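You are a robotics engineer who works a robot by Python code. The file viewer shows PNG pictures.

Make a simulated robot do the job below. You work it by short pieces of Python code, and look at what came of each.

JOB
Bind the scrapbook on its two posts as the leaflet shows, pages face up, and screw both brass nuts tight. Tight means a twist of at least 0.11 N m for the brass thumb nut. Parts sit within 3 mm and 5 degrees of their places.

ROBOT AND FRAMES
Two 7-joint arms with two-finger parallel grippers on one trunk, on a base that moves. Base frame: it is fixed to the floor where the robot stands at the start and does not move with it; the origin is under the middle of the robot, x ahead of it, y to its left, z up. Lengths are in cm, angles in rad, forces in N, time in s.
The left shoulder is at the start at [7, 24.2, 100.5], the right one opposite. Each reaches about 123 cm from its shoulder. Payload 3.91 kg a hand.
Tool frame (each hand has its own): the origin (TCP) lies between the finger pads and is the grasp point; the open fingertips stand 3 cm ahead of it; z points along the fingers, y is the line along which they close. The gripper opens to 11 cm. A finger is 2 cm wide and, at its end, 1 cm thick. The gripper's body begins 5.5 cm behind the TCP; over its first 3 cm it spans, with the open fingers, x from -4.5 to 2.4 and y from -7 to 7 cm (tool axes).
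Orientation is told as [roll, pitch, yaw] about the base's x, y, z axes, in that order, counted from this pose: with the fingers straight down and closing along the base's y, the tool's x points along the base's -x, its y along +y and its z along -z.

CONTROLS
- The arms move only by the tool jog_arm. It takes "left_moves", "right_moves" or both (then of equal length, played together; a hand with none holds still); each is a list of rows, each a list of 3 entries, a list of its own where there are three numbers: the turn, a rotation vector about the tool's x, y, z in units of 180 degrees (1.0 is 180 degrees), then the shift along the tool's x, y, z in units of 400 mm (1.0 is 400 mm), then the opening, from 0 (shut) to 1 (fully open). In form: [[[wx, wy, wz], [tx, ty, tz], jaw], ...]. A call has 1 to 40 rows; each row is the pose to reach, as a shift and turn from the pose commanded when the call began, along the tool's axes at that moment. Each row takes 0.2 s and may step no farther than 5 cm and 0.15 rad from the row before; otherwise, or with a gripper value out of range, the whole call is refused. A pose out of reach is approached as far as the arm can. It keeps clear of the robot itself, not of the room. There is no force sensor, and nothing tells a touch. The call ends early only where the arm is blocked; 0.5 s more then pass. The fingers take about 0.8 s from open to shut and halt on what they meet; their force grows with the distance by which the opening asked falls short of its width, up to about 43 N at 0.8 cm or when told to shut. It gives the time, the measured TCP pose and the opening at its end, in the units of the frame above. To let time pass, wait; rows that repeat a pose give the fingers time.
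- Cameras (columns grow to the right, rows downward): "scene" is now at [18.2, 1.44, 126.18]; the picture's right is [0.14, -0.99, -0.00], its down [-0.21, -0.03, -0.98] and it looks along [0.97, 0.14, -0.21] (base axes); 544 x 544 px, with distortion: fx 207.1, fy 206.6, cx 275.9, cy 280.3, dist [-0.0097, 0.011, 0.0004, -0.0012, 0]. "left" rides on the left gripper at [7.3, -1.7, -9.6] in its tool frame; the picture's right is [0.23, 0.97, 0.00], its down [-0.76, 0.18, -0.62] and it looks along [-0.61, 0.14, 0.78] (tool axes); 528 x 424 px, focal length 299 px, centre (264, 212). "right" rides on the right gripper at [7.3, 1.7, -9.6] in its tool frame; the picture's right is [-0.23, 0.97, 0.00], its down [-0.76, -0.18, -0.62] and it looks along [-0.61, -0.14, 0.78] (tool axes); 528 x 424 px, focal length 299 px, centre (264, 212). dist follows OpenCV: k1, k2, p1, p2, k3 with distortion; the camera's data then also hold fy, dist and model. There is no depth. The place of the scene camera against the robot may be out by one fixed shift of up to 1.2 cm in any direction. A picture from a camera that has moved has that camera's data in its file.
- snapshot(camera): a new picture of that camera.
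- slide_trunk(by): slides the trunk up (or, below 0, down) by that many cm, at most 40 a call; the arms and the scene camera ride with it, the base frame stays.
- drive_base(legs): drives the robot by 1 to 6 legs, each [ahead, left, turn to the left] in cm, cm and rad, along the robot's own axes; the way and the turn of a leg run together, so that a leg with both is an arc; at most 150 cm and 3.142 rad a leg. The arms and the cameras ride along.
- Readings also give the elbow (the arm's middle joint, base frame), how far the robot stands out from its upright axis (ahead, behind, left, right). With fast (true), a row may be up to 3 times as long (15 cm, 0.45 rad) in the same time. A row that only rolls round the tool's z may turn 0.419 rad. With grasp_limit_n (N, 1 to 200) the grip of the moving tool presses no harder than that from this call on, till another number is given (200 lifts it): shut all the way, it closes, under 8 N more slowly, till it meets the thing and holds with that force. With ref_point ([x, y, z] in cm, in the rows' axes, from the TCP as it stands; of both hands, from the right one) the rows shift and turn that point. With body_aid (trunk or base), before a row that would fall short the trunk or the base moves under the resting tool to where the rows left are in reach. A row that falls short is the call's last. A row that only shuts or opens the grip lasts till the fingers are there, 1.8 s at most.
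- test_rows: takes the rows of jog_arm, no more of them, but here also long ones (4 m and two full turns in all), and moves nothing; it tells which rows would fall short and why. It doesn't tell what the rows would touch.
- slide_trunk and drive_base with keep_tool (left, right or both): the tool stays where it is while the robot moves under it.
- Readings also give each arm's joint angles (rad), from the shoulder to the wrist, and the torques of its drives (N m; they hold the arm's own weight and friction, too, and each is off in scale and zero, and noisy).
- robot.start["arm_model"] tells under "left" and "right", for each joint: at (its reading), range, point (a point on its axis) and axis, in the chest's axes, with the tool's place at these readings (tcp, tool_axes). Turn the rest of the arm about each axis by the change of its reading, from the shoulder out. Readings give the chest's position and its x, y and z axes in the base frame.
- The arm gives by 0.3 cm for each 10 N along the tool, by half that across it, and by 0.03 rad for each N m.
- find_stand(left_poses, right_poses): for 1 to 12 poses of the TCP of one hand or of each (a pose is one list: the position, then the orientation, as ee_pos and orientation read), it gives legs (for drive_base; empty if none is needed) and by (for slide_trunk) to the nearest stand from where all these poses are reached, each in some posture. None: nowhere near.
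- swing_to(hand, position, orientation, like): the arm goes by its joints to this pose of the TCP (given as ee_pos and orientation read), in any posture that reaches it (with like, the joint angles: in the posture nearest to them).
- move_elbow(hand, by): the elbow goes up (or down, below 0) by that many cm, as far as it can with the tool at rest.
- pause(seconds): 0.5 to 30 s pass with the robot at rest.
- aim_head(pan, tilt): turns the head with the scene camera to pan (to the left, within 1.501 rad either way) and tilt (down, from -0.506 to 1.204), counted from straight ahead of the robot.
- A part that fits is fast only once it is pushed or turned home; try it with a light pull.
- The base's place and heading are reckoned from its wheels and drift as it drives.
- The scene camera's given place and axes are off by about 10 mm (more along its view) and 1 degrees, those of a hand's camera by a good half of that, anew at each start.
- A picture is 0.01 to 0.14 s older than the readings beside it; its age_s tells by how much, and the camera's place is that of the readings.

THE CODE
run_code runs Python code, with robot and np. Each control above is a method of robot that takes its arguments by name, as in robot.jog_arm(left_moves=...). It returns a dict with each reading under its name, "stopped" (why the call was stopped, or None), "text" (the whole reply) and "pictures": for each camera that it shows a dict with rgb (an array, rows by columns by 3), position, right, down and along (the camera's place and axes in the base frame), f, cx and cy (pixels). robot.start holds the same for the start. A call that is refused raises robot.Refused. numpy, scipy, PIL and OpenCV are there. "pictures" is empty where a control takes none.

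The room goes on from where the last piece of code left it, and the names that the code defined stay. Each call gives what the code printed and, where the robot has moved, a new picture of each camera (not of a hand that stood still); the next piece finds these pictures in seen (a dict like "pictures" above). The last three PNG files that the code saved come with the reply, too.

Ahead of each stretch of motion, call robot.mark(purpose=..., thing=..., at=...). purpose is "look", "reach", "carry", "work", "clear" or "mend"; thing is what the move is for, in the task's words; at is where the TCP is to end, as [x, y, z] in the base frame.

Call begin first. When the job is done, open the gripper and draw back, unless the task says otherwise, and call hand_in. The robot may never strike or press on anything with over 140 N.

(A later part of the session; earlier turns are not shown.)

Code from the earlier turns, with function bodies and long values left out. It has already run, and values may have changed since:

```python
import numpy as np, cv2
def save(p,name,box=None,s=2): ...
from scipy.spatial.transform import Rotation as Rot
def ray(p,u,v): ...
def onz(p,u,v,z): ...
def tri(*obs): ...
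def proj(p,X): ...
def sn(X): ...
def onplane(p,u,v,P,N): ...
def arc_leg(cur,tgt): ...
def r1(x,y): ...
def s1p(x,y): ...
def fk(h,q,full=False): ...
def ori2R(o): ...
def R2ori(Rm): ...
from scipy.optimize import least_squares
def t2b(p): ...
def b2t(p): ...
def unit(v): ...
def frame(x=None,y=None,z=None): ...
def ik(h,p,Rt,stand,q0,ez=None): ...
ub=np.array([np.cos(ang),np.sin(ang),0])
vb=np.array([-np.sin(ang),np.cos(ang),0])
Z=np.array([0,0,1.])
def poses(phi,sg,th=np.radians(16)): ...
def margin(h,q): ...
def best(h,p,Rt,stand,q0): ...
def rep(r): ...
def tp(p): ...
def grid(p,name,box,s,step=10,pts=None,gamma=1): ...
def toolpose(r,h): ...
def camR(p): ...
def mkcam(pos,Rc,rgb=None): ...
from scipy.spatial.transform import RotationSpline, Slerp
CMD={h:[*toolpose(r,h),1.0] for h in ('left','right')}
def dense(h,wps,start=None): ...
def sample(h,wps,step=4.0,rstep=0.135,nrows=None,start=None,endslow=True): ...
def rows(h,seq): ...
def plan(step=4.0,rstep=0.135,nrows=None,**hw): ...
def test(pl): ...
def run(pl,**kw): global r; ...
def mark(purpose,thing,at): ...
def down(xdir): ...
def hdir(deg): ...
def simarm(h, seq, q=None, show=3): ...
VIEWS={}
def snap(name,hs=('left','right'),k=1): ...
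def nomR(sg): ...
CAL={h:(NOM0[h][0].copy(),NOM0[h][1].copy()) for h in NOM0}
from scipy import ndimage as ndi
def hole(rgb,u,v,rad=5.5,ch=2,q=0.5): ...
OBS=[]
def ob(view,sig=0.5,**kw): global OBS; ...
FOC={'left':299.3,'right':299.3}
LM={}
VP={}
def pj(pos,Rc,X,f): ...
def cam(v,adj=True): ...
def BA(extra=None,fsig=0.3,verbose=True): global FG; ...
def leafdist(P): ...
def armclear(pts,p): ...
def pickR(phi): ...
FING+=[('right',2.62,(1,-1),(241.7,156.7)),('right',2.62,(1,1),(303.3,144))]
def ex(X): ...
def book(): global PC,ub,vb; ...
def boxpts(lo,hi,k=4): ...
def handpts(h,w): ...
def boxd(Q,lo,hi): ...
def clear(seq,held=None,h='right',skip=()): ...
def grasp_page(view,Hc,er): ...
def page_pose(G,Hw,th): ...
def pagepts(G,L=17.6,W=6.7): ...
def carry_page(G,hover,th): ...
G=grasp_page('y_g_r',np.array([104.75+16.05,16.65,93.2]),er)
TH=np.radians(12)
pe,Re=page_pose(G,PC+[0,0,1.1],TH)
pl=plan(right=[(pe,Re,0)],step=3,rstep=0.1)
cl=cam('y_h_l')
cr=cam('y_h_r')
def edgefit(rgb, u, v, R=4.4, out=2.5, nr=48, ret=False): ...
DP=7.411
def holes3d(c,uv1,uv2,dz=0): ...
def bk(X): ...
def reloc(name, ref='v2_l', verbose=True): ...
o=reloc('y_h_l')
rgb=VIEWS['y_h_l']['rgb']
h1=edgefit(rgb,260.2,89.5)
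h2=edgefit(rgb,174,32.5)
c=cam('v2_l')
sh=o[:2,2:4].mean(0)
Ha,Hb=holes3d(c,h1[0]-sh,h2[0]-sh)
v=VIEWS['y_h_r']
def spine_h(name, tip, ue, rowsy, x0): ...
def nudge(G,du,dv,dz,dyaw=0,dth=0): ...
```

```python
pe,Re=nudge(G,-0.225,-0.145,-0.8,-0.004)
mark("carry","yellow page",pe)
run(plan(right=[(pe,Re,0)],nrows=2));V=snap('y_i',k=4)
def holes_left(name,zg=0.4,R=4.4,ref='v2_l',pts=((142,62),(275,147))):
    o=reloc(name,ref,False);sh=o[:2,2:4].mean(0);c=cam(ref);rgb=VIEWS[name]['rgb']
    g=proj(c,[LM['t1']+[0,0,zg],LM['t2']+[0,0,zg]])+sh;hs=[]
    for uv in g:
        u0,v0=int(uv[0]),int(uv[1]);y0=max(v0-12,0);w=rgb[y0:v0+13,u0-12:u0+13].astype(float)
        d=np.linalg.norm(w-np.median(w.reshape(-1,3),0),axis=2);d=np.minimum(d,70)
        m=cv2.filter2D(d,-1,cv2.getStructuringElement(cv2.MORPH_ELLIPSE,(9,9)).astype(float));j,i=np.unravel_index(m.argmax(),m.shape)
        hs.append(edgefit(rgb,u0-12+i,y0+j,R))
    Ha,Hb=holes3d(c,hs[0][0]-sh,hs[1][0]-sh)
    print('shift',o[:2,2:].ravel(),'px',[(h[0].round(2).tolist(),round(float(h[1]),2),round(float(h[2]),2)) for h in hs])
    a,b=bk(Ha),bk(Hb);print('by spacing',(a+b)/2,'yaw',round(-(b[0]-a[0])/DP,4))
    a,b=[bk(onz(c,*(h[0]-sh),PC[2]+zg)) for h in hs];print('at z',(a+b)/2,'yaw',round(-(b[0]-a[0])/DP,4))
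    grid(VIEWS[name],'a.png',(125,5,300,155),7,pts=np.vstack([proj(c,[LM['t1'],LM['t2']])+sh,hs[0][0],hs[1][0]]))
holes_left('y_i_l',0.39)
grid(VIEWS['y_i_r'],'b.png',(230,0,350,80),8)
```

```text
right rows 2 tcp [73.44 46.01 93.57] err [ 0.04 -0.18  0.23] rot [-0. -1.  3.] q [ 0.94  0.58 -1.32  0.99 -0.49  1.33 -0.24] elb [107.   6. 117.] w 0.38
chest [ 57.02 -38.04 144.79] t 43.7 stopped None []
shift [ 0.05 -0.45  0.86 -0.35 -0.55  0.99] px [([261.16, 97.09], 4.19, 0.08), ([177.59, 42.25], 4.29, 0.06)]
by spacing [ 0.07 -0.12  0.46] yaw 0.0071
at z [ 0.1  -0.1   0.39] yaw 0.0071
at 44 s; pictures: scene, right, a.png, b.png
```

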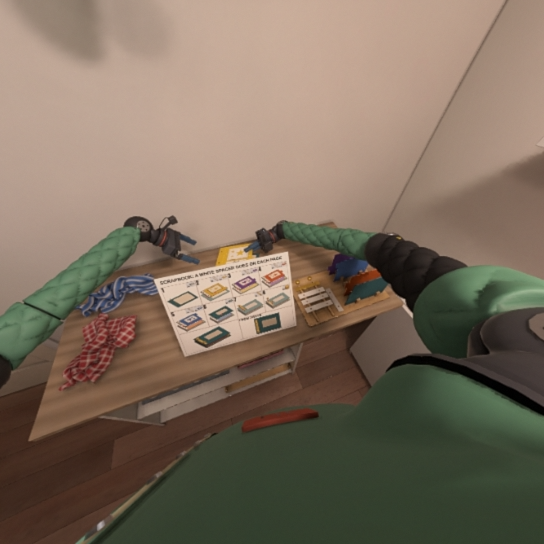

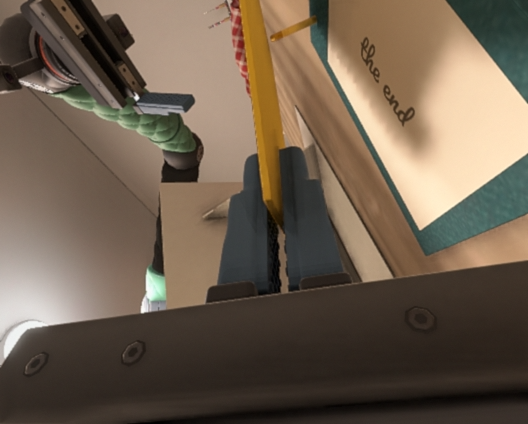

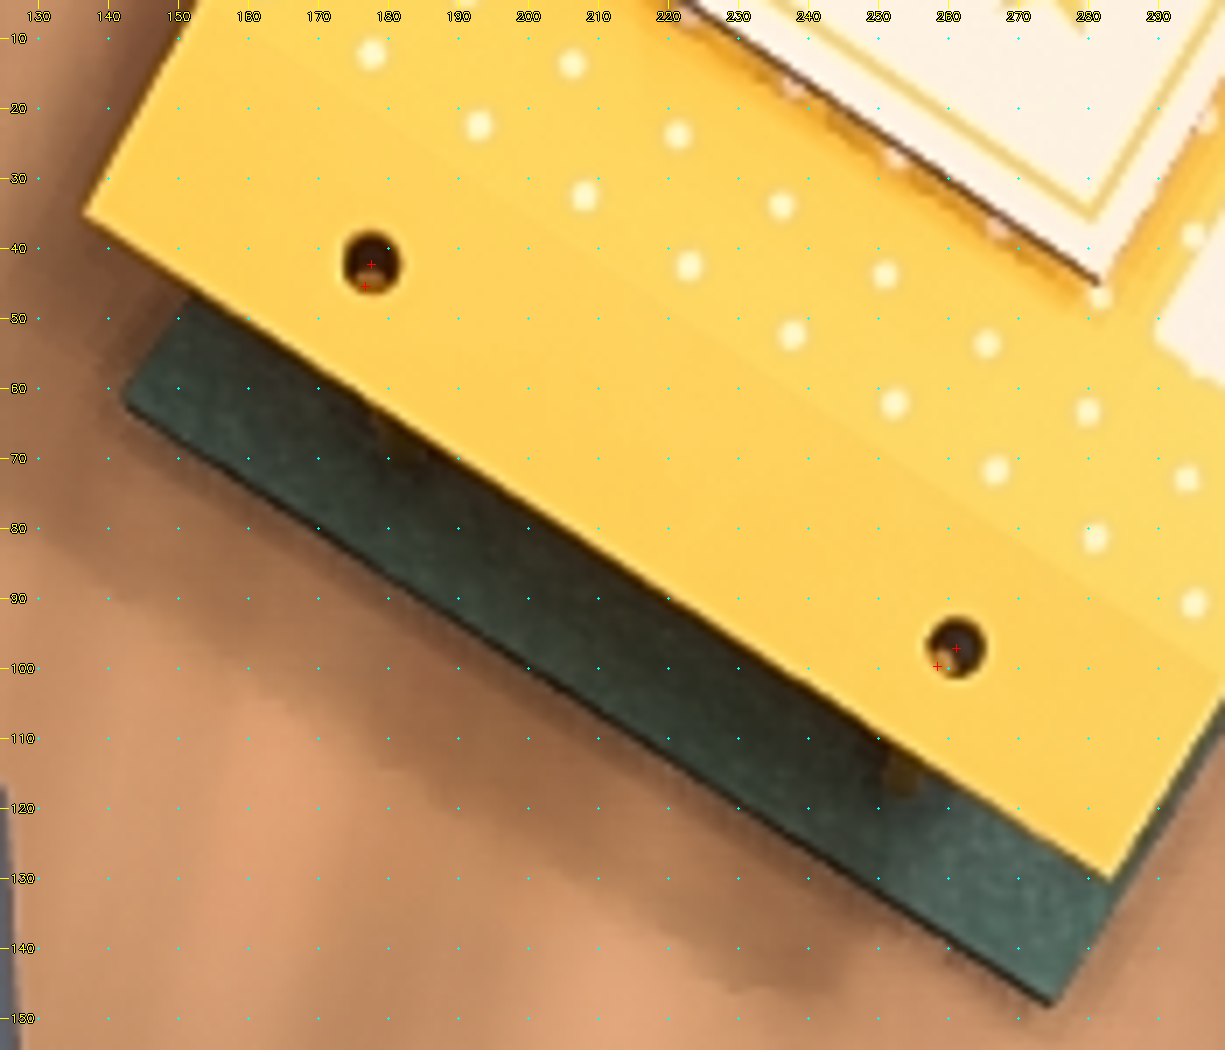

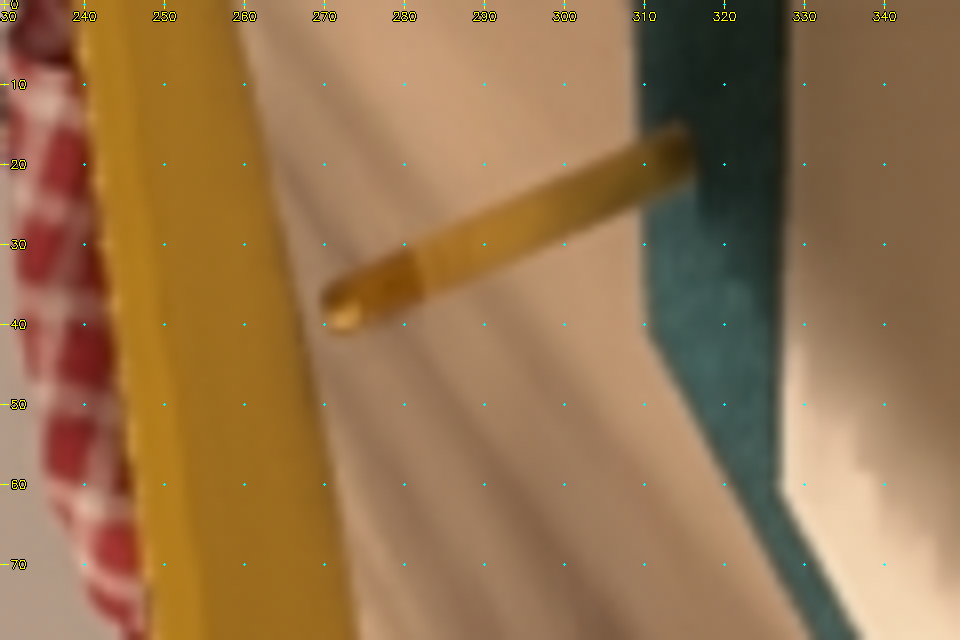

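```python
p1,Re=nudge(G,-0.09,0.12,-0.08,-0.005);pe=p1+[0,0,-0.6]
mark("work","yellow page",pe)
run({'right':[(p1,Re,0),(p1-[0,0,0.1],Re,0),(p1-[0,0,0.35],Re,0),(pe,Re,0)]});V=snap('y_j',k=4)
holes_left('y_j_l',-0.2)
grid(VIEWS['y_j_r'],'b.png',(230,0,350,80),8)
```

```text
right rows 4 tcp [73.4  46.26 92.92] err [ 0.07 -0.    0.26] rot [ 0. -2. -1.] q [ 0.93  0.57 -1.32  0.98 -0.49  1.33 -0.25] elb [107.   6. 117.] w 0.38
chest [ 57.02 -38.04 144.79] t 45.0 stopped None []
shift [-0.55 -1.15  0.67 -0.75 -0.65  0.98] px [([257.07, 101.21], 4.39, 0.16), ([176.33, 46.88], 4.77, 0.1)]
by spacing [-0.06  0.   -0.19] yaw -0.0074
at z [-0.06  0.   -0.2 ] yaw -0.0074
at 45 s; pictures: scene, right, a.png, b.png
```

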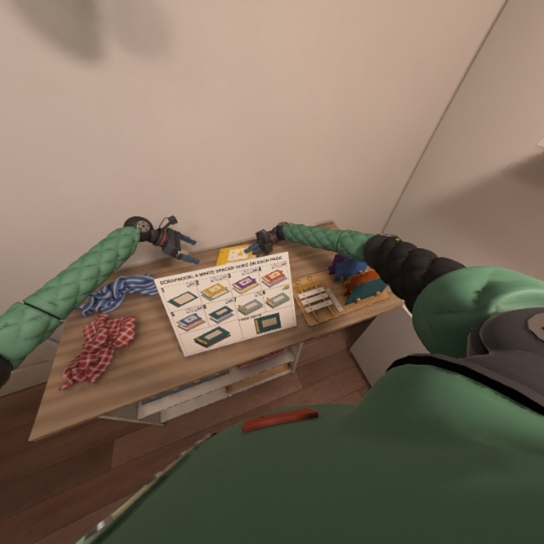

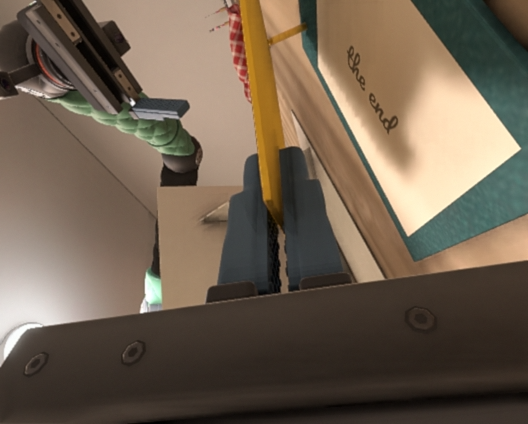

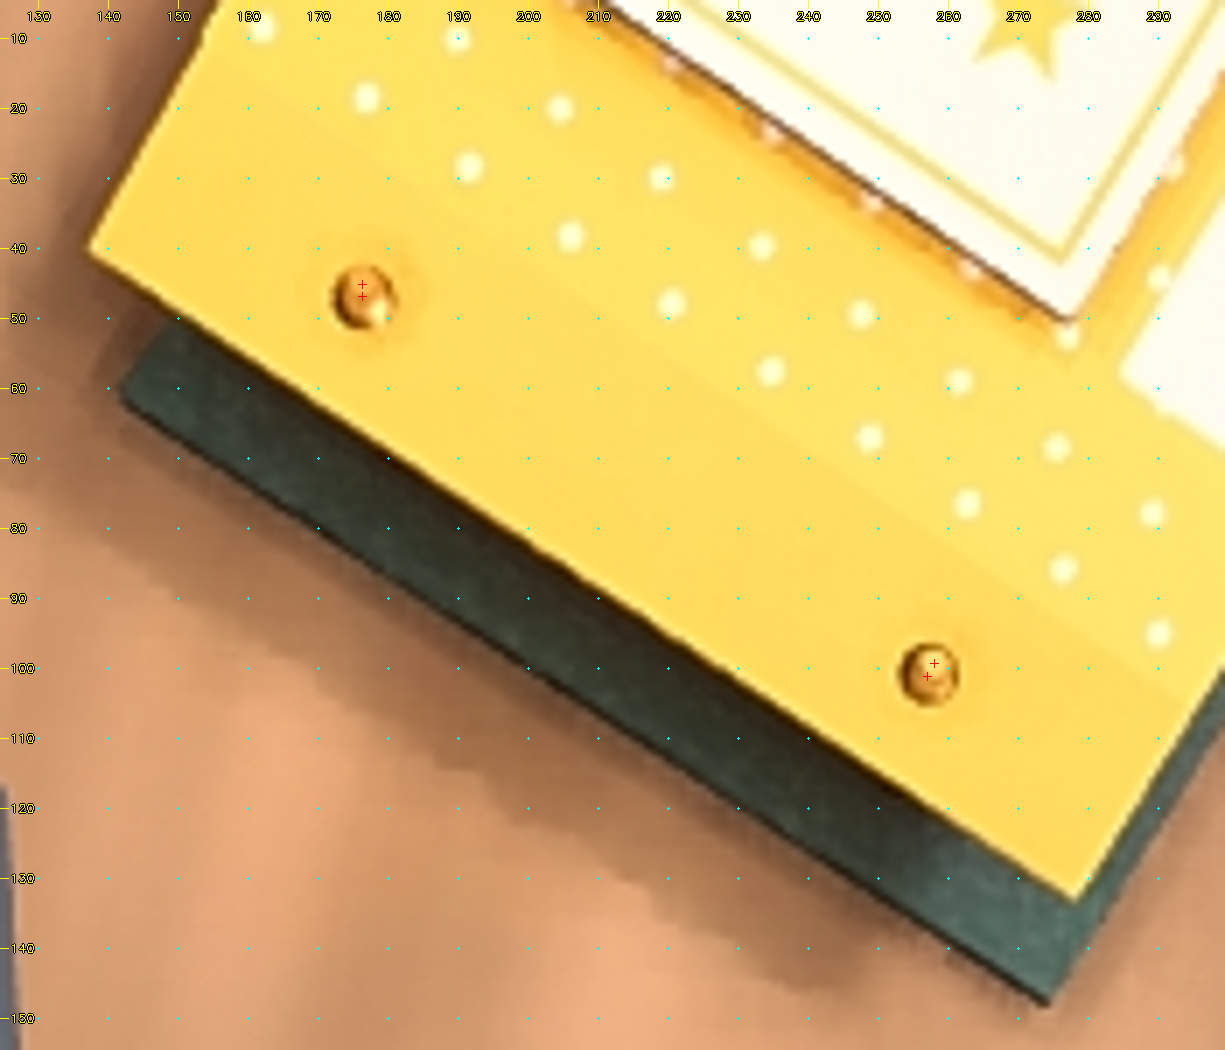

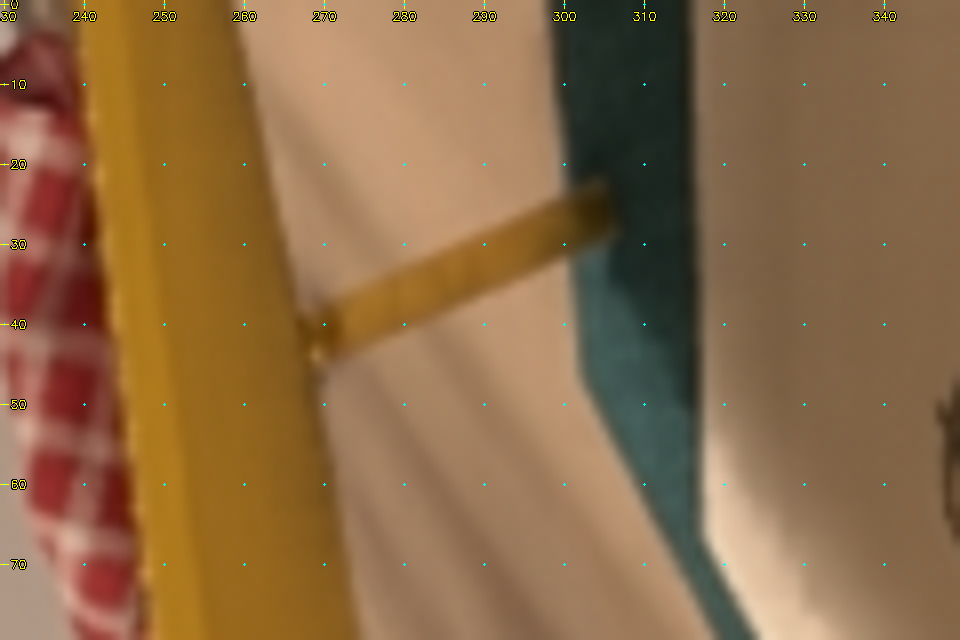

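```python
p0,Re,_=CMD['right']
def release_seq(dz,j,out=6.5):
    p0,Re,_=CMD['right'];p1=p0+[0,0,-dz]+0.03*ub
    sq=[((p0+p1)/2,Re,0),(p1,Re,0),(p1,Re,0),(p1,Re,j*0.3),(p1,Re,j*0.6),(p1,Re,j*0.85),(p1,Re,j),(p1,Re,j)]
    sq+=[(p1+ub*2.5,Re,j),(p1+ub*out+[0,0,0.2],Re,j),(p1+ub*(out+1)+[0,0,2.5],Re,j)]
    return sq
sq=release_seq(0.7,0.6)
clear(sq);q=simarm('right',sq,show=1)
```

```text
{'table-body': (0.8, 8), 'table-cam': (3.0, 8), 'table-fing': (0.7, 6), 'table-wrist': (3.9, 8), 'wall-cam': (1.9, 7), 'wall-wrist': (4.7, 7)}
0 [73.4 46.3 92.3] res 0.0 [ 0.91  0.56 -1.32  0.97 -0.49  1.34 -0.25] elb [107.   8. 116.] wr [92. 51. 96.] [21.2, 7.2]
1 [73.4 46.2 92. ] res 0.0 [ 0.91  0.56 -1.32  0.96 -0.49  1.34 -0.26] elb [107.   8. 116.] wr [92. 51. 95.] [21.1, 7.0]
2 [73.4 46.2 92. ] res 0.0 [ 0.91  0.56 -1.32  0.96 -0.49  1.34 -0.26] elb [107.   8. 116.] wr [92. 51. 95.] [21.1, 7.0]
3 [73.4 46.2 92. ] res 0.0 [ 0.91  0.56 -1.32  0.96 -0.49  1.34 -0.26] elb [107.   8. 116.] wr [92. 51. 95.] [21.1, 7.0]
4 [73.4 46.2 92. ] res 0.0 [ 0.91  0.56 -1.32  0.96 -0.49  1.34 -0.26] elb [107.   8. 116.] wr [92. 51. 95.] [21.1, 7.0]
5 [73.4 46.2 92. ] res 0.0 [ 0.91  0.56 -1.32  0.96 -0.49  1.34 -0.26] elb [107.   8. 116.] wr [92. 51. 95.] [21.1, 7.0]
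6 [73.4 46.2 92. ] res 0.0 [ 0.91  0.56 -1.32  0.96 -0.49  1.34 -0.26] elb [107.   8. 116.] wr [92. 51. 95.] [21.1, 7.0]
7 [73.4 46.2 92. ] res 0.0 [ 0.91  0.56 -1.32  0.96 -0.49  1.34 -0.26] elb [107.   8. 116.] wr [92. 51. 95.] [21.1, 7.0]
8 [75.7 45.4 92. ] res 0.0 [ 0.9   0.59 -1.32  0.98 -0.48  1.35 -0.26] elb [108.   7. 116.] wr [94. 50. 95.] [22.7, 6.2]
9 [79.4 44.  92.2] res 0.0 [ 0.89  0.65 -1.31  1.02 -0.48  1.37 -0.27] elb [111.   5. 117.] wr [98. 48. 95.] [25.2, 5.6]
10 [80.4 43.6 94.5] res 0.0 [ 0.9   0.69 -1.31  1.07 -0.47  1.36 -0.25] elb [113.   4. 118.] wr [99. 48. 98.] [26.2, 6.9]
at 45 s; pictures: none, as the robot has not moved
```

```python
def release_seq(dz,j,out=6.0):
    p0,Re,_=CMD['right'];p1=p0+[0,0,-dz]+0.03*ub;d=hdir(-8)
    sq=[((p0+p1)/2,Re,0),(p1,Re,0),(p1,Re,j*0.25),(p1,Re,j*0.55),(p1,Re,j*0.85),(p1,Re,j)]
    sq2=[(p1+d*2.5,Re,j),(p1+d*out+[0,0,0.3],Re,j),(p1+d*(out+1.5)+[0,-0.7,3],Re,j)]
    return sq,sq2
sq,sq2=release_seq(0.7,0.6)
mark("work","yellow page",sq[-1][0])
run({'right':sq});V=snap('y_k',k=1)
save(VIEWS['y_k_l'],'a.png',(90,0,420,200),4)
```

```text
right rows 6 tcp [73.42 46.21 92.15] err [ 0.05 -0.04  0.19] rot [ 2. -2.  2.] q [ 0.93  0.56 -1.32  0.96 -0.49  1.34 -0.26] elb [107.   6. 117.] w 6.6
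chest [ 57.02 -38.06 144.79] t 46.8 stopped None []
at 47 s; pictures: scene, right, a.png
```

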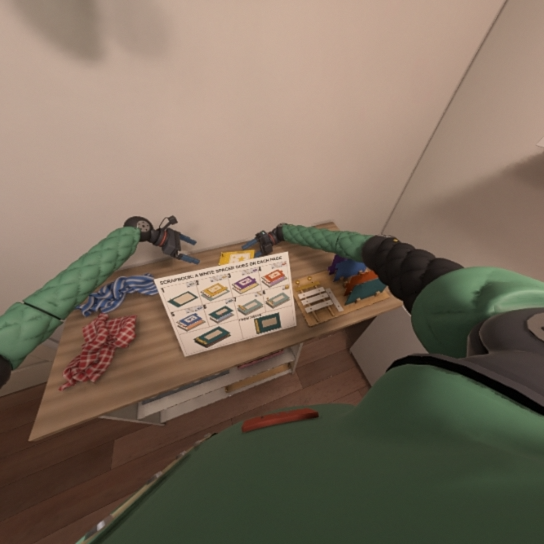

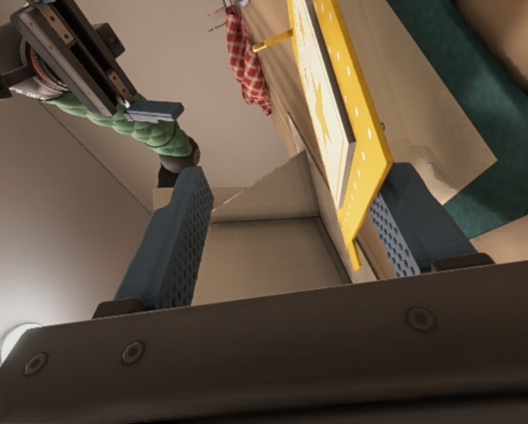

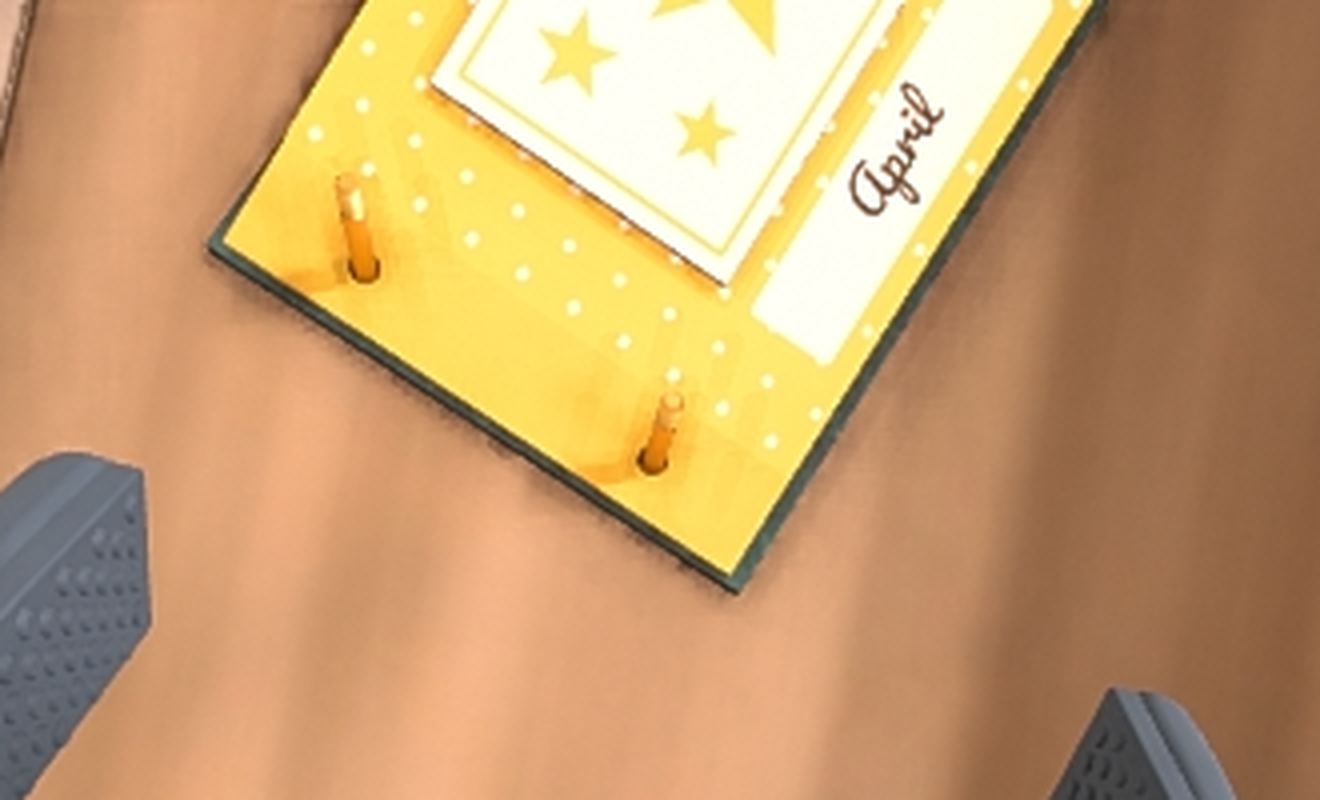

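```python
def to_spacer(sq2,hover,Rs,j):
    st=list(sq2[-1]);Ri=lambda a: Slerp([0,1],Rot.from_matrix([st[1],Rs]))(a).as_matrix()
    w=[([87,41,101],Ri(0.25),None),([94.5,31,103],Ri(0.6),j),([96,max(hover[1]+6,19),101],Ri(0.9),j),(hover,Rs,j)]
    return sq2+sample('right',w,start=st)
s1c=(LM['s1a']+LM['s1b'])/2;es=unit((LM['s1b']-LM['s1a'])*[1,1,0]);Rs=down(-es)
hv=s1c+es*1.2+[0,-0.1,5.2]
sq=to_spacer(sq2,hv,Rs,0.27);print(len(sq),hv)
clear(sq);print(test({'right':sq}));q=simarm('right',sq,show=2)
```

```text
21 [93.5  10.4  93.17]
{'leaf-cam': (3.1, 20), 'rack-body': (4.5, 18), 'table-body': (0.8, 0), 'table-cam': (3.0, 0), 'table-fing': (0.7, 0), 'table-wrist': (3.9, 0), 'wall-cam': (2.2, 0)}
every row is in reach
0 [75.8 45.9 92. ] res 0.0 [ 0.9   0.58 -1.32  0.96 -0.48  1.36 -0.27] elb [108.   7. 116.] wr [94. 50. 95.] [22.5, 6.4]
2 [80.8 44.5 95. ] res 0.0 [ 0.91  0.68 -1.31  1.05 -0.47  1.38 -0.24] elb [112.   5. 118.] wr [99. 49. 98.] [26.3, 7.6]
4 [83.5 43.4 98.1] res 0.0 [ 0.97  0.74 -1.34  1.12 -0.58  1.43 -0.3 ] elb [115.   5. 121.] wr [101.  49. 104.] [27.8, 11.7]
6 [ 86.7  41.2 100.9] res 0.0 [ 1.04  0.81 -1.37  1.22 -0.73  1.47 -0.39] elb [118.   4. 125.] wr [102.  49. 109.] [29.6, 16.0]
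8 [ 90.   38.2 102. ] res 0.0 [ 1.08  0.89 -1.4   1.35 -0.89  1.49 -0.49] elb [121.   2. 128.] wr [103.  46. 113.] [29.7, 18.7]
10 [ 93.2  34.2 102.8] res 0.0 [ 1.11  0.99 -1.43  1.51 -1.07  1.47 -0.58] elb [124.  -1. 130.] wr [103.  42. 117.] [27.0, 18.0]
12 [ 94.8  29.7 103. ] res 0.0 [ 1.12  1.08 -1.46  1.69 -1.26  1.42 -0.64] elb [127.  -5. 133.] wr [102.  36. 119.] [23.3, 15.6]
14 [ 95.7  24.4 102.3] res 0.0 [ 1.12  1.17 -1.5   1.88 -1.49  1.36 -0.67] elb [129.  -9. 134.] wr [100.  29. 120.] [19.1, 13.8]
16 [ 96.   18.7 100.9] res 0.0 [ 1.09  1.26 -1.54  2.07 -1.75  1.29 -0.66] elb [131. -13. 135.] wr [ 98.  21. 120.] [16.1, 13.4]
18 [94.6 13.  96.1] res 0.0 [ 1.01  1.28 -1.6   2.18 -1.99  1.21 -0.59] elb [132. -15. 134.] wr [ 95.  14. 115.] [14.3, 11.0]
20 [93.5 10.4 93.2] res 0.0 [ 0.96  1.26 -1.64  2.2  -2.12  1.18 -0.54] elb [132. -15. 133.] wr [ 94.  10. 112.] [13.4, 10.5]
at 47 s; pictures: scene
```

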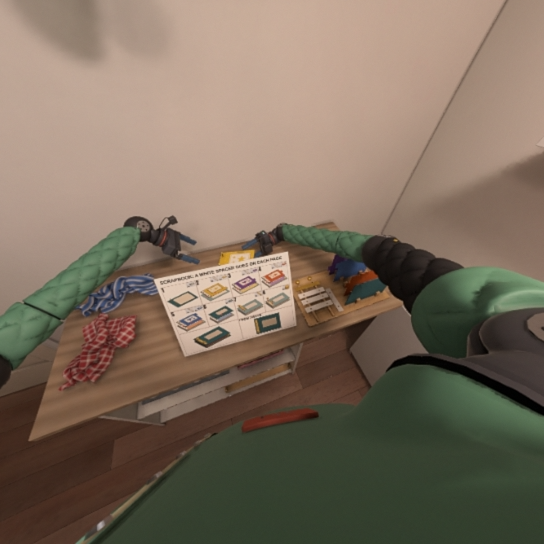

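```python
mark("reach","white spacer",hv)
run({'right':sq});V=snap('s1_h',k=3)
c=cam('s1_h_r')
grid(VIEWS['s1_h_r'],'a.png',(150,0,480,260),3.8,pts=proj(c,[LM[k] for k in ('s1a','s1b','s2a','s2b','s3a','s3b','s4a','s4b','bra','brb')]))
o=reloc('s1_h_l');save(VIEWS['s1_h_l'],'b.png',(90,0,420,200),4)
```

```text
right rows 21 tcp [93.57 10.41 93.41] err [0.07 0.01 0.24] rot [ 4. -1.  2.] q [ 1.03  1.26 -1.69  2.2  -2.13  1.17 -0.53] elb [131. -15. 134.] w 2.99
chest [ 57.19 -38.29 144.62] t 52.1 stopped None []
[[142.    62.    -0.95  -1.45   0.77]
 [275.   147.    -0.85  -1.25   0.8 ]
 [205.   105.     2.45  -0.45   0.84]
 [ 90.    35.    -0.55   1.55   1.  ]
 [ 75.   105.    -0.35   0.45   1.  ]
 [462.    40.    -0.35   0.55   1.01]
 [445.   160.     0.45  -3.65   1.01]
 [480.    25.    -0.25  -0.35   0.99]]
at 52 s; pictures: scene, right, a.png, b.png
```

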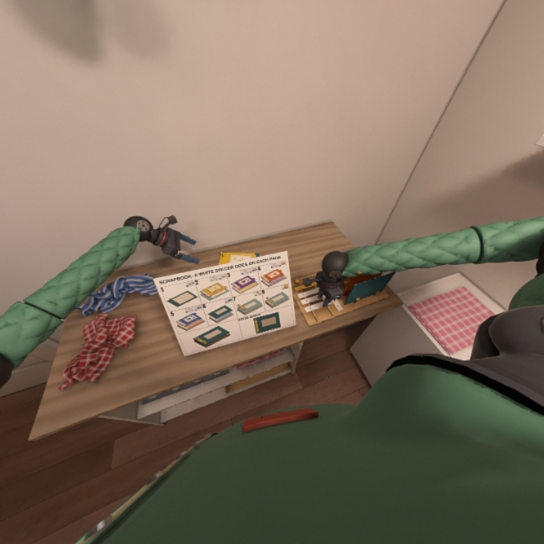

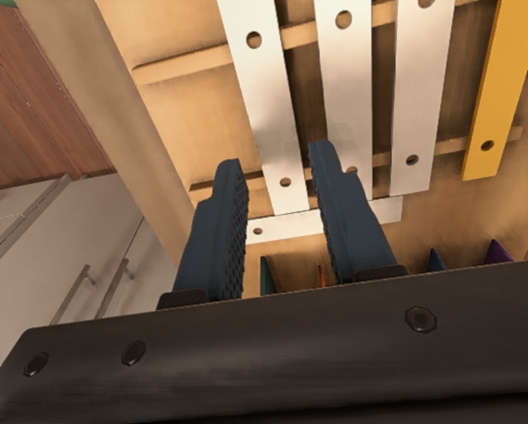

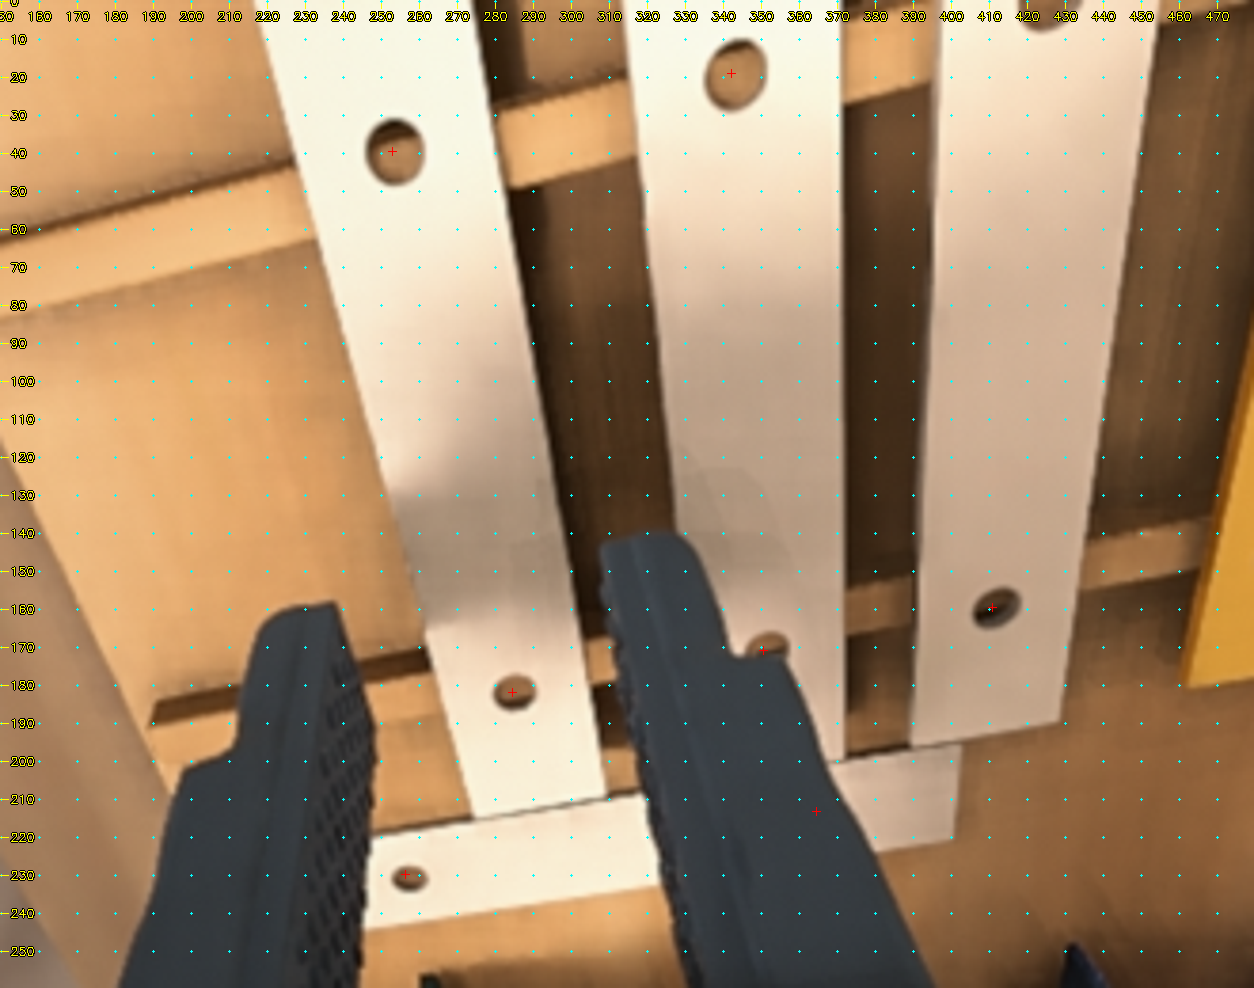

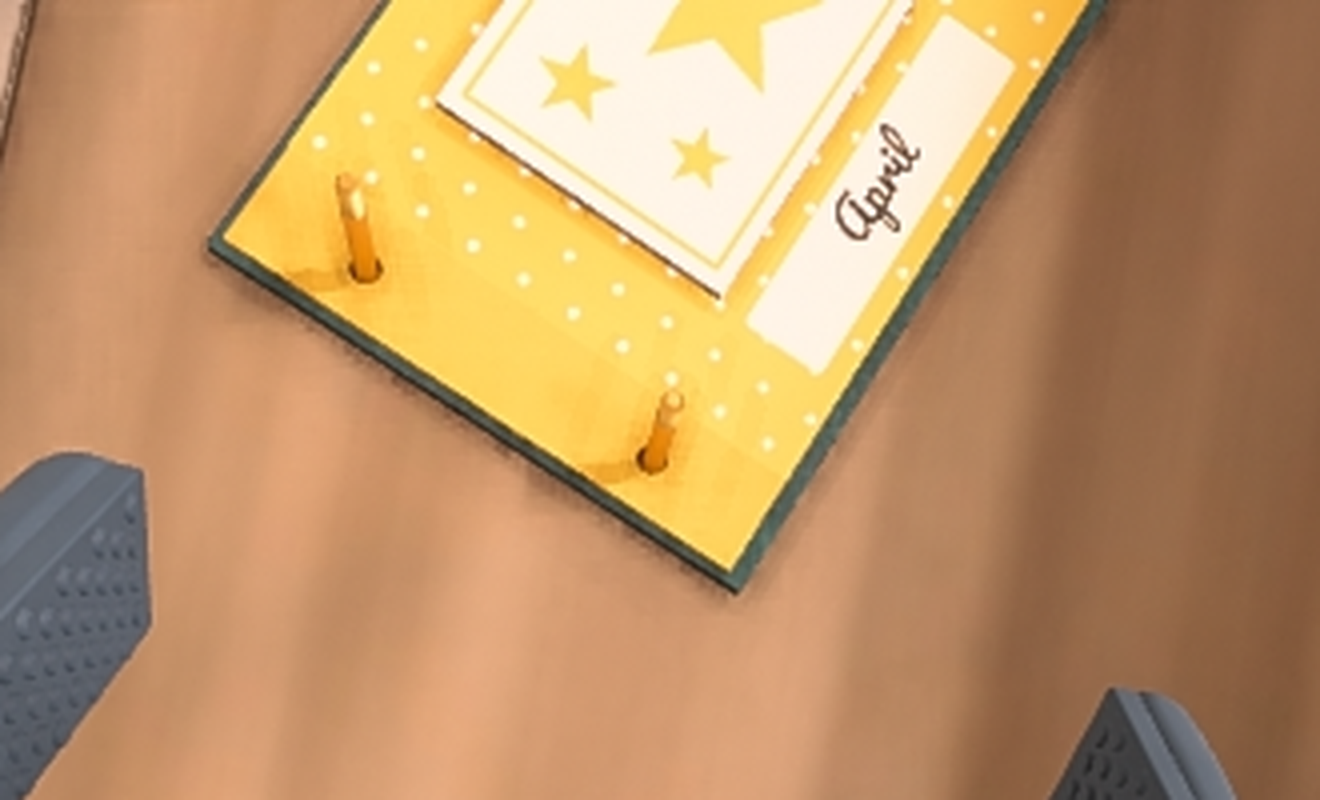

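```python
rgb=VIEWS['s1_h_r']['rgb']
for k,(u,v,R_) in dict(s1a=(253.7,39.7,8.2),s1b=(285,182,5.3),s2a=(343.3,19.3,8.8),s3b=(411.8,159.7,5.8),s4a=(257.4,230.7,4.2),brb=(487.3,145.5,6.5)).items():
    f=edgefit(rgb,u,v,R_);print(k,f);ob('s1_h_r',0.25,**{k:f[0]})
OBS=[o for o in OBS if (o[0],o[1])!=('v3_r','s4a')]
ob('y_h_r',0.5,A=(317.8,40.3),a=(334.8,59));ob('y_h_r',0.6,t1=(279.6,36.8),b1=(324,16.8))
FING+=[('right',2.99,(1,-1),(237.7,158)),('right',2.99,(1,1),(307.7,143))]
BA(ex)
for k in sorted(LM):
    if k[0] in 'stbAn': print(k,LM[k])
c=cam('s1_h_r');zs=LM['s1a'][2]
for nm,uv in dict(s1f=(252,128),s1r=(297,128),s2f=(326,120),s2r=(371.5,120),s3f=(392,120),s3r=(437.5,120),brf=(467.5,120)).items(): print(nm,onz(c,*uv,zs))
print(VP['s1_h_r'][0],CMD['right'][0])
```

```text
s1a (array([253.54,  39.7 ]), np.float64(8.286280098147785), np.float64(0.06170472731373762))
s1b (array([284.96, 181.84]), np.float64(5.1388433298557645), np.float64(0.06154500440762538))
s2a (array([343.18,  19.38]), np.float64(8.860147442762546), np.float64(0.12003285941013354))
s3b (array([411.78, 159.54]), np.float64(5.528223283603422), np.float64(0.07357826301298474))
s4a (array([257.33, 230.81]), np.float64(3.922334144754124), np.float64(0.07063700289134359))
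brb (array([486.92, 145.21]), np.float64(5.319423034174058), np.float64(0.14208332217548908))
cost 27.3 n 257
left [-0.25  0.73  0.07] [ -2.9   3.6 -11.8] -0.0 sd [0.06 0.06 0.08] [2.8 3.3 2.3]
right [-0.15 -0.63  0.41] [-5.5 -1.5 -2.9] 0.1 sd [0.05 0.03 0.08] [1.9 1.6 1.5]
finger [0.97 0.08 2.86] [0.01 0.02 0.08]
s1_h_r rms 0.04 [ 0.   -0.03  0.02] [-0.3 -0.4 -0.7] []
v0_l rms 0.41 [-0.01  0.   -0.  ] [0.  0.6 0. ] []
v0_r rms 0.46 [-0.01  0.04 -0.02] [0.7 0.3 0.1] []
v1_l rms 0.23 [0.   0.02 0.01] [ 0.4 -0.2  0.4] []
v1_r rms 0.28 [ 0.02 -0.02 -0.03] [ 0.3  0.3 -0.2] []
v2_l rms 0.23 [-0.   -0.02  0.01] [ 0.2 -0.3 -0.1] []
v2_r rms 0.17 [-0.01  0.02  0.01] [-0.  -0.2  0.7] []
v3_r rms 0.28 [ 0.   -0.01  0.  ] [ 0.4 -0.1 -0.3] []
y_c_r rms 0.2 [-0.02  0.01  0.02] [ 0.1  0.3 -0.4] []
y_h_r rms 0.24 [ 0.01 -0.02 -0.03] [-0.  -0.4  0.2] []
fing rms 0.38
A [55.42 43.04 86.44]
b [63.18 53.34 86.44]
b1 [57.78 45.54 86.43]
b2 [60.39 52.46 86.43]
blBL [104.79  20.32  86.81]
blTL [104.67  20.53  99.75]
blTab [103.16  20.42  99.06]
bra [88.44 21.18 88.1 ]
brb [95.84 21.37 88.1 ]
nut1 [89.05 25.25 87.67]
s1a [88.61 10.37 88.07]
s1b [96.02 10.57 88.06]
s2a [88.63 14.14 88.08]
s2b [96.03 14.34 88.08]
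s3a [88.55 17.38 88.08]
s3b [95.95 17.58 88.08]
s4a [100.29   7.99  87.12]
s4b [100.15  15.39  87.12]
t1 [57.79 45.53 89.89]
t2 [60.4  52.46 89.89]
trayLF [85.15  3.84 86.66]
trayRB [123.54  27.94  86.63]
s1f [92.45  9.43 88.07]
s1r [92.91 11.67 88.07]
s2f [92.78 13.15 88.07]
s2r [93.23 15.38 88.07]
s3f [93.44 16.38 88.07]
s3r [93.89 18.62 88.07]
brf [94.19 20.09 88.07]
[93.59 10.4  93.42] [93.5  10.4  93.17]
at 52 s; pictures: none, as the robot has not moved
```

```python
book()
g=np.array([93.45,10.46,90.15])
sq=sample('right',[(g,Rs,0.25)],step=1.5)+[(g,Rs,0.25),(g,Rs,0.0)]
mark("reach","white spacer",g)
run({'right':sq});V=snap('s1_g',('right',),k=3)
grid(VIEWS['s1_g_r'],'a.png',(190,0,370,260),4)
```

```text
right rows 5 tcp [93.46 10.61 90.3 ] err [0.01 0.15 0.15] rot [-0.  1.  2.] q [ 0.99  1.23 -1.7   2.15 -2.15  1.14 -0.53] elb [131. -14. 132.] w 2.09
chest [ 57.18 -38.27 144.62] t 53.5 stopped None []
at 54 s; pictures: scene, right, a.png
```

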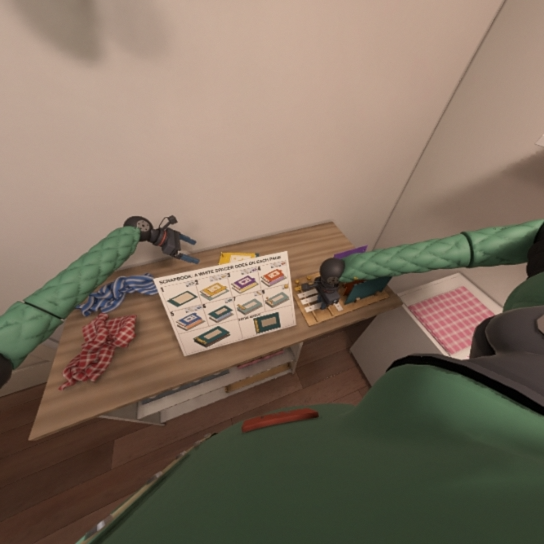

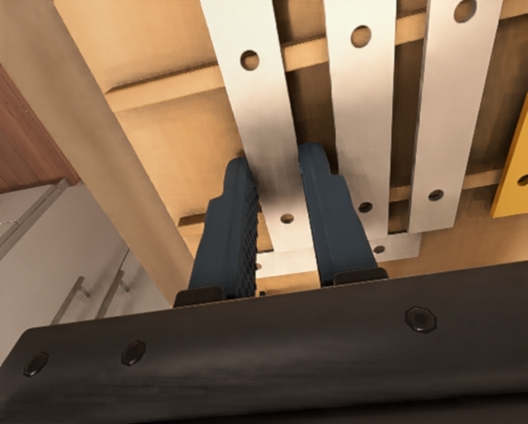

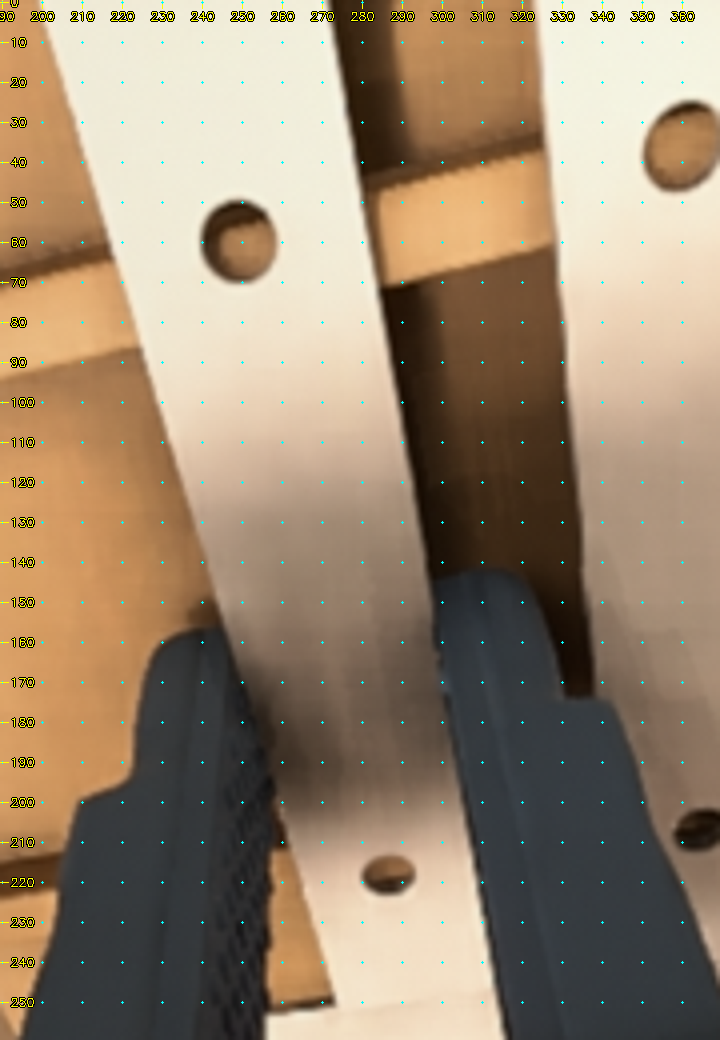

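```python
def toolcam(name):
    v=VIEWS[name];c=mkcam(*CAL[v['h']],v['rgb']);c['f']=FOC[v['h']];return c
def strip_inhand(name,xa,zt=2.3):
    c=toolcam(name);gs=proj(c,[[xa,0,zt],[xa-DP,0,zt]]);rgb=VIEWS[name]['rgb']
    f1=edgefit(rgb,*gs[0],9.5,3);f2=edgefit(rgb,*gs[1],5.8)
    a,b=holes3d(c,f1[0],f2[0]);print('px',f1,f2,'guess',gs.ravel(),'tool',a,b)
    return a,b
def strip_G(a,b):
    v=unit(b-a);w=unit(np.array([0,0,-1.])-v*(-v[2]));return (a+b)/2,np.stack([np.cross(v,w),v,w],1)
a_,b_=strip_inhand('s1_g_r',4.85);G=strip_G(a_,b_);print(G)
def strippts(G): return boxpts([-1.12,-6,-0.4],[1.12,6,0],3)@G[1].T+G[0]
BIAS=np.array([0.02,0,0.2])
def carry_strip(G,zc,lift=7):
    g,Rg,_=CMD['right'];pe,Re=page_pose(G,PC+[0,0,zc]-BIAS,0)
    Ri=lambda a: Slerp([0,1],Rot.from_matrix([Rg,Re]))(a).as_matrix()
    return [(g+[0,0,2.5],Rg,0),([max(g[0],94),g[1]+3,g[2]+lift],Rg,0),([93.5,max(27,g[1]+9),99.5],Ri(0.15),0),([82,42,99.5],Ri(0.55),0),(pe+[5,-1,4],Ri(0.95),0),(pe+[0,0,1.8],Re,0),(pe,Re,0)]
w=carry_strip(G,0.9);pl=plan(right=w);clear(pl['right'],strippts(G));print(test(pl));q=simarm('right',pl['right'])
```

```text
px (array([249.31,  60.05]), np.float64(9.975542640224528), np.float64(0.06086812560941532)) (array([286.71, 218.3 ]), np.float64(5.686696531790141), np.float64(0.11517629238240928)) guess [249.33  60.2  287.12 217.99] tool [4.86 0.   2.27] [-2.55 -0.02  2.27]
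(array([ 1.16, -0.01,  2.27]), array([[ 0., -1.,  0.],
       [-1., -0.,  0.],
       [ 0.,  0., -1.]]))
{'leaf-cam': (3.0, 3), 'other-body': (2.3, 17), 'other-cam': (4.4, 18), 'rack-held': (4.5, 3), 'table-fing': (3.2, 0), 'table-held': (3.5, 0)}
every row is in reach
0 [93.4 10.5 92.3] res 0.0 [ 1.    1.25 -1.7   2.19 -2.13  1.16 -0.53] elb [131. -14. 133.] wr [ 93.  10. 111.] [13.3, 10.2]
3 [93.9 18.8 98.7] res 0.0 [ 1.12  1.21 -1.63  2.11 -1.95  1.26 -0.71] elb [131. -11. 134.] wr [ 94.  19. 118.] [12.9, 13.5]
6 [92.6 30.3 99.5] res 0.0 [ 1.19  1.06 -1.6   1.88 -1.86  1.29 -1.  ] elb [127.  -3. 133.] wr [ 93.  30. 118.] [15.9, 15.8]
9 [85.5 39.3 99.5] res 0.0 [ 1.23  0.85 -1.6   1.68 -1.82  1.32 -1.28] elb [120.   5. 132.] wr [ 85.  39. 118.] [18.5, 23.3]
12 [75.7 45.4 99. ] res 0.0 [ 1.26  0.65 -1.61  1.51 -1.8   1.33 -1.55] elb [111.  12. 130.] wr [ 76.  45. 118.] [17.7, 25.6]
15 [64.8 49.  96.9] res 0.0 [ 1.26  0.44 -1.63  1.33 -1.79  1.33 -1.79] elb [101.  17. 129.] wr [ 65.  49. 116.] [15.1, 27.3]
18 [59.5 50.1 92.9] res 0.0 [ 1.23  0.33 -1.64  1.2  -1.81  1.29 -1.87] elb [ 95.  18. 127.] wr [ 59.  50. 112.] [12.0, 27.0]
at 54 s; pictures: scene
```

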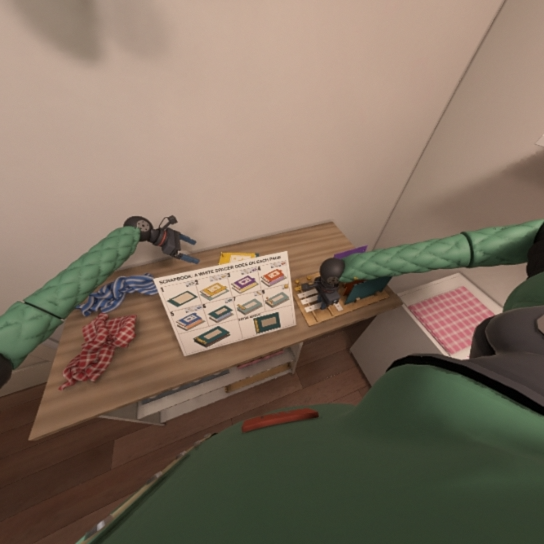

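```python
mark("carry","white spacer",w[-1][0])
run(pl);V=snap('s1_p',k=4)
a_,b_=strip_inhand('s1_p_r',4.85)
c=cam('s1_p_r')
grid(VIEWS['s1_p_r'],'b.png',(190,0,370,260),4,pts=proj(c,[LM[k] for k in ('t1','t2','A','B')]))
grid(VIEWS['s1_p_l'],'a.png',(110,0,320,160),6,pts=proj(cam('v2_l'),[LM[k] for k in ('t1','t2','A','B')]))
v=VIEWS['s1_p_r'];print('kin',bk(v['p']+v['R']@a_),bk(v['p']+v['R']@b_))
```

```text
right rows 19 tcp [59.57 50.15 93.07] err [0.1  0.07 0.21] rot [4. 0. 1.] q [ 1.24  0.34 -1.64  1.21 -1.82  1.29 -1.86] elb [ 96.  17. 127.] w 2.09
chest [ 56.87 -37.98 144.62] t 58.5 stopped None []
px (array([248.84,  59.39]), np.float64(9.99378325858), np.float64(0.10720965081207491)) (array([286.84, 218.27]), np.float64(5.966415617343846), np.float64(0.12032810245506803)) guess [249.33  60.2  287.12 217.99] tool [ 4.89 -0.    2.23] [-2.52 -0.01  2.23]
kin [ 0.06 -3.72  0.95] [0.03 3.69 0.98]
at 58 s; pictures: scene, right, b.png, a.png
```

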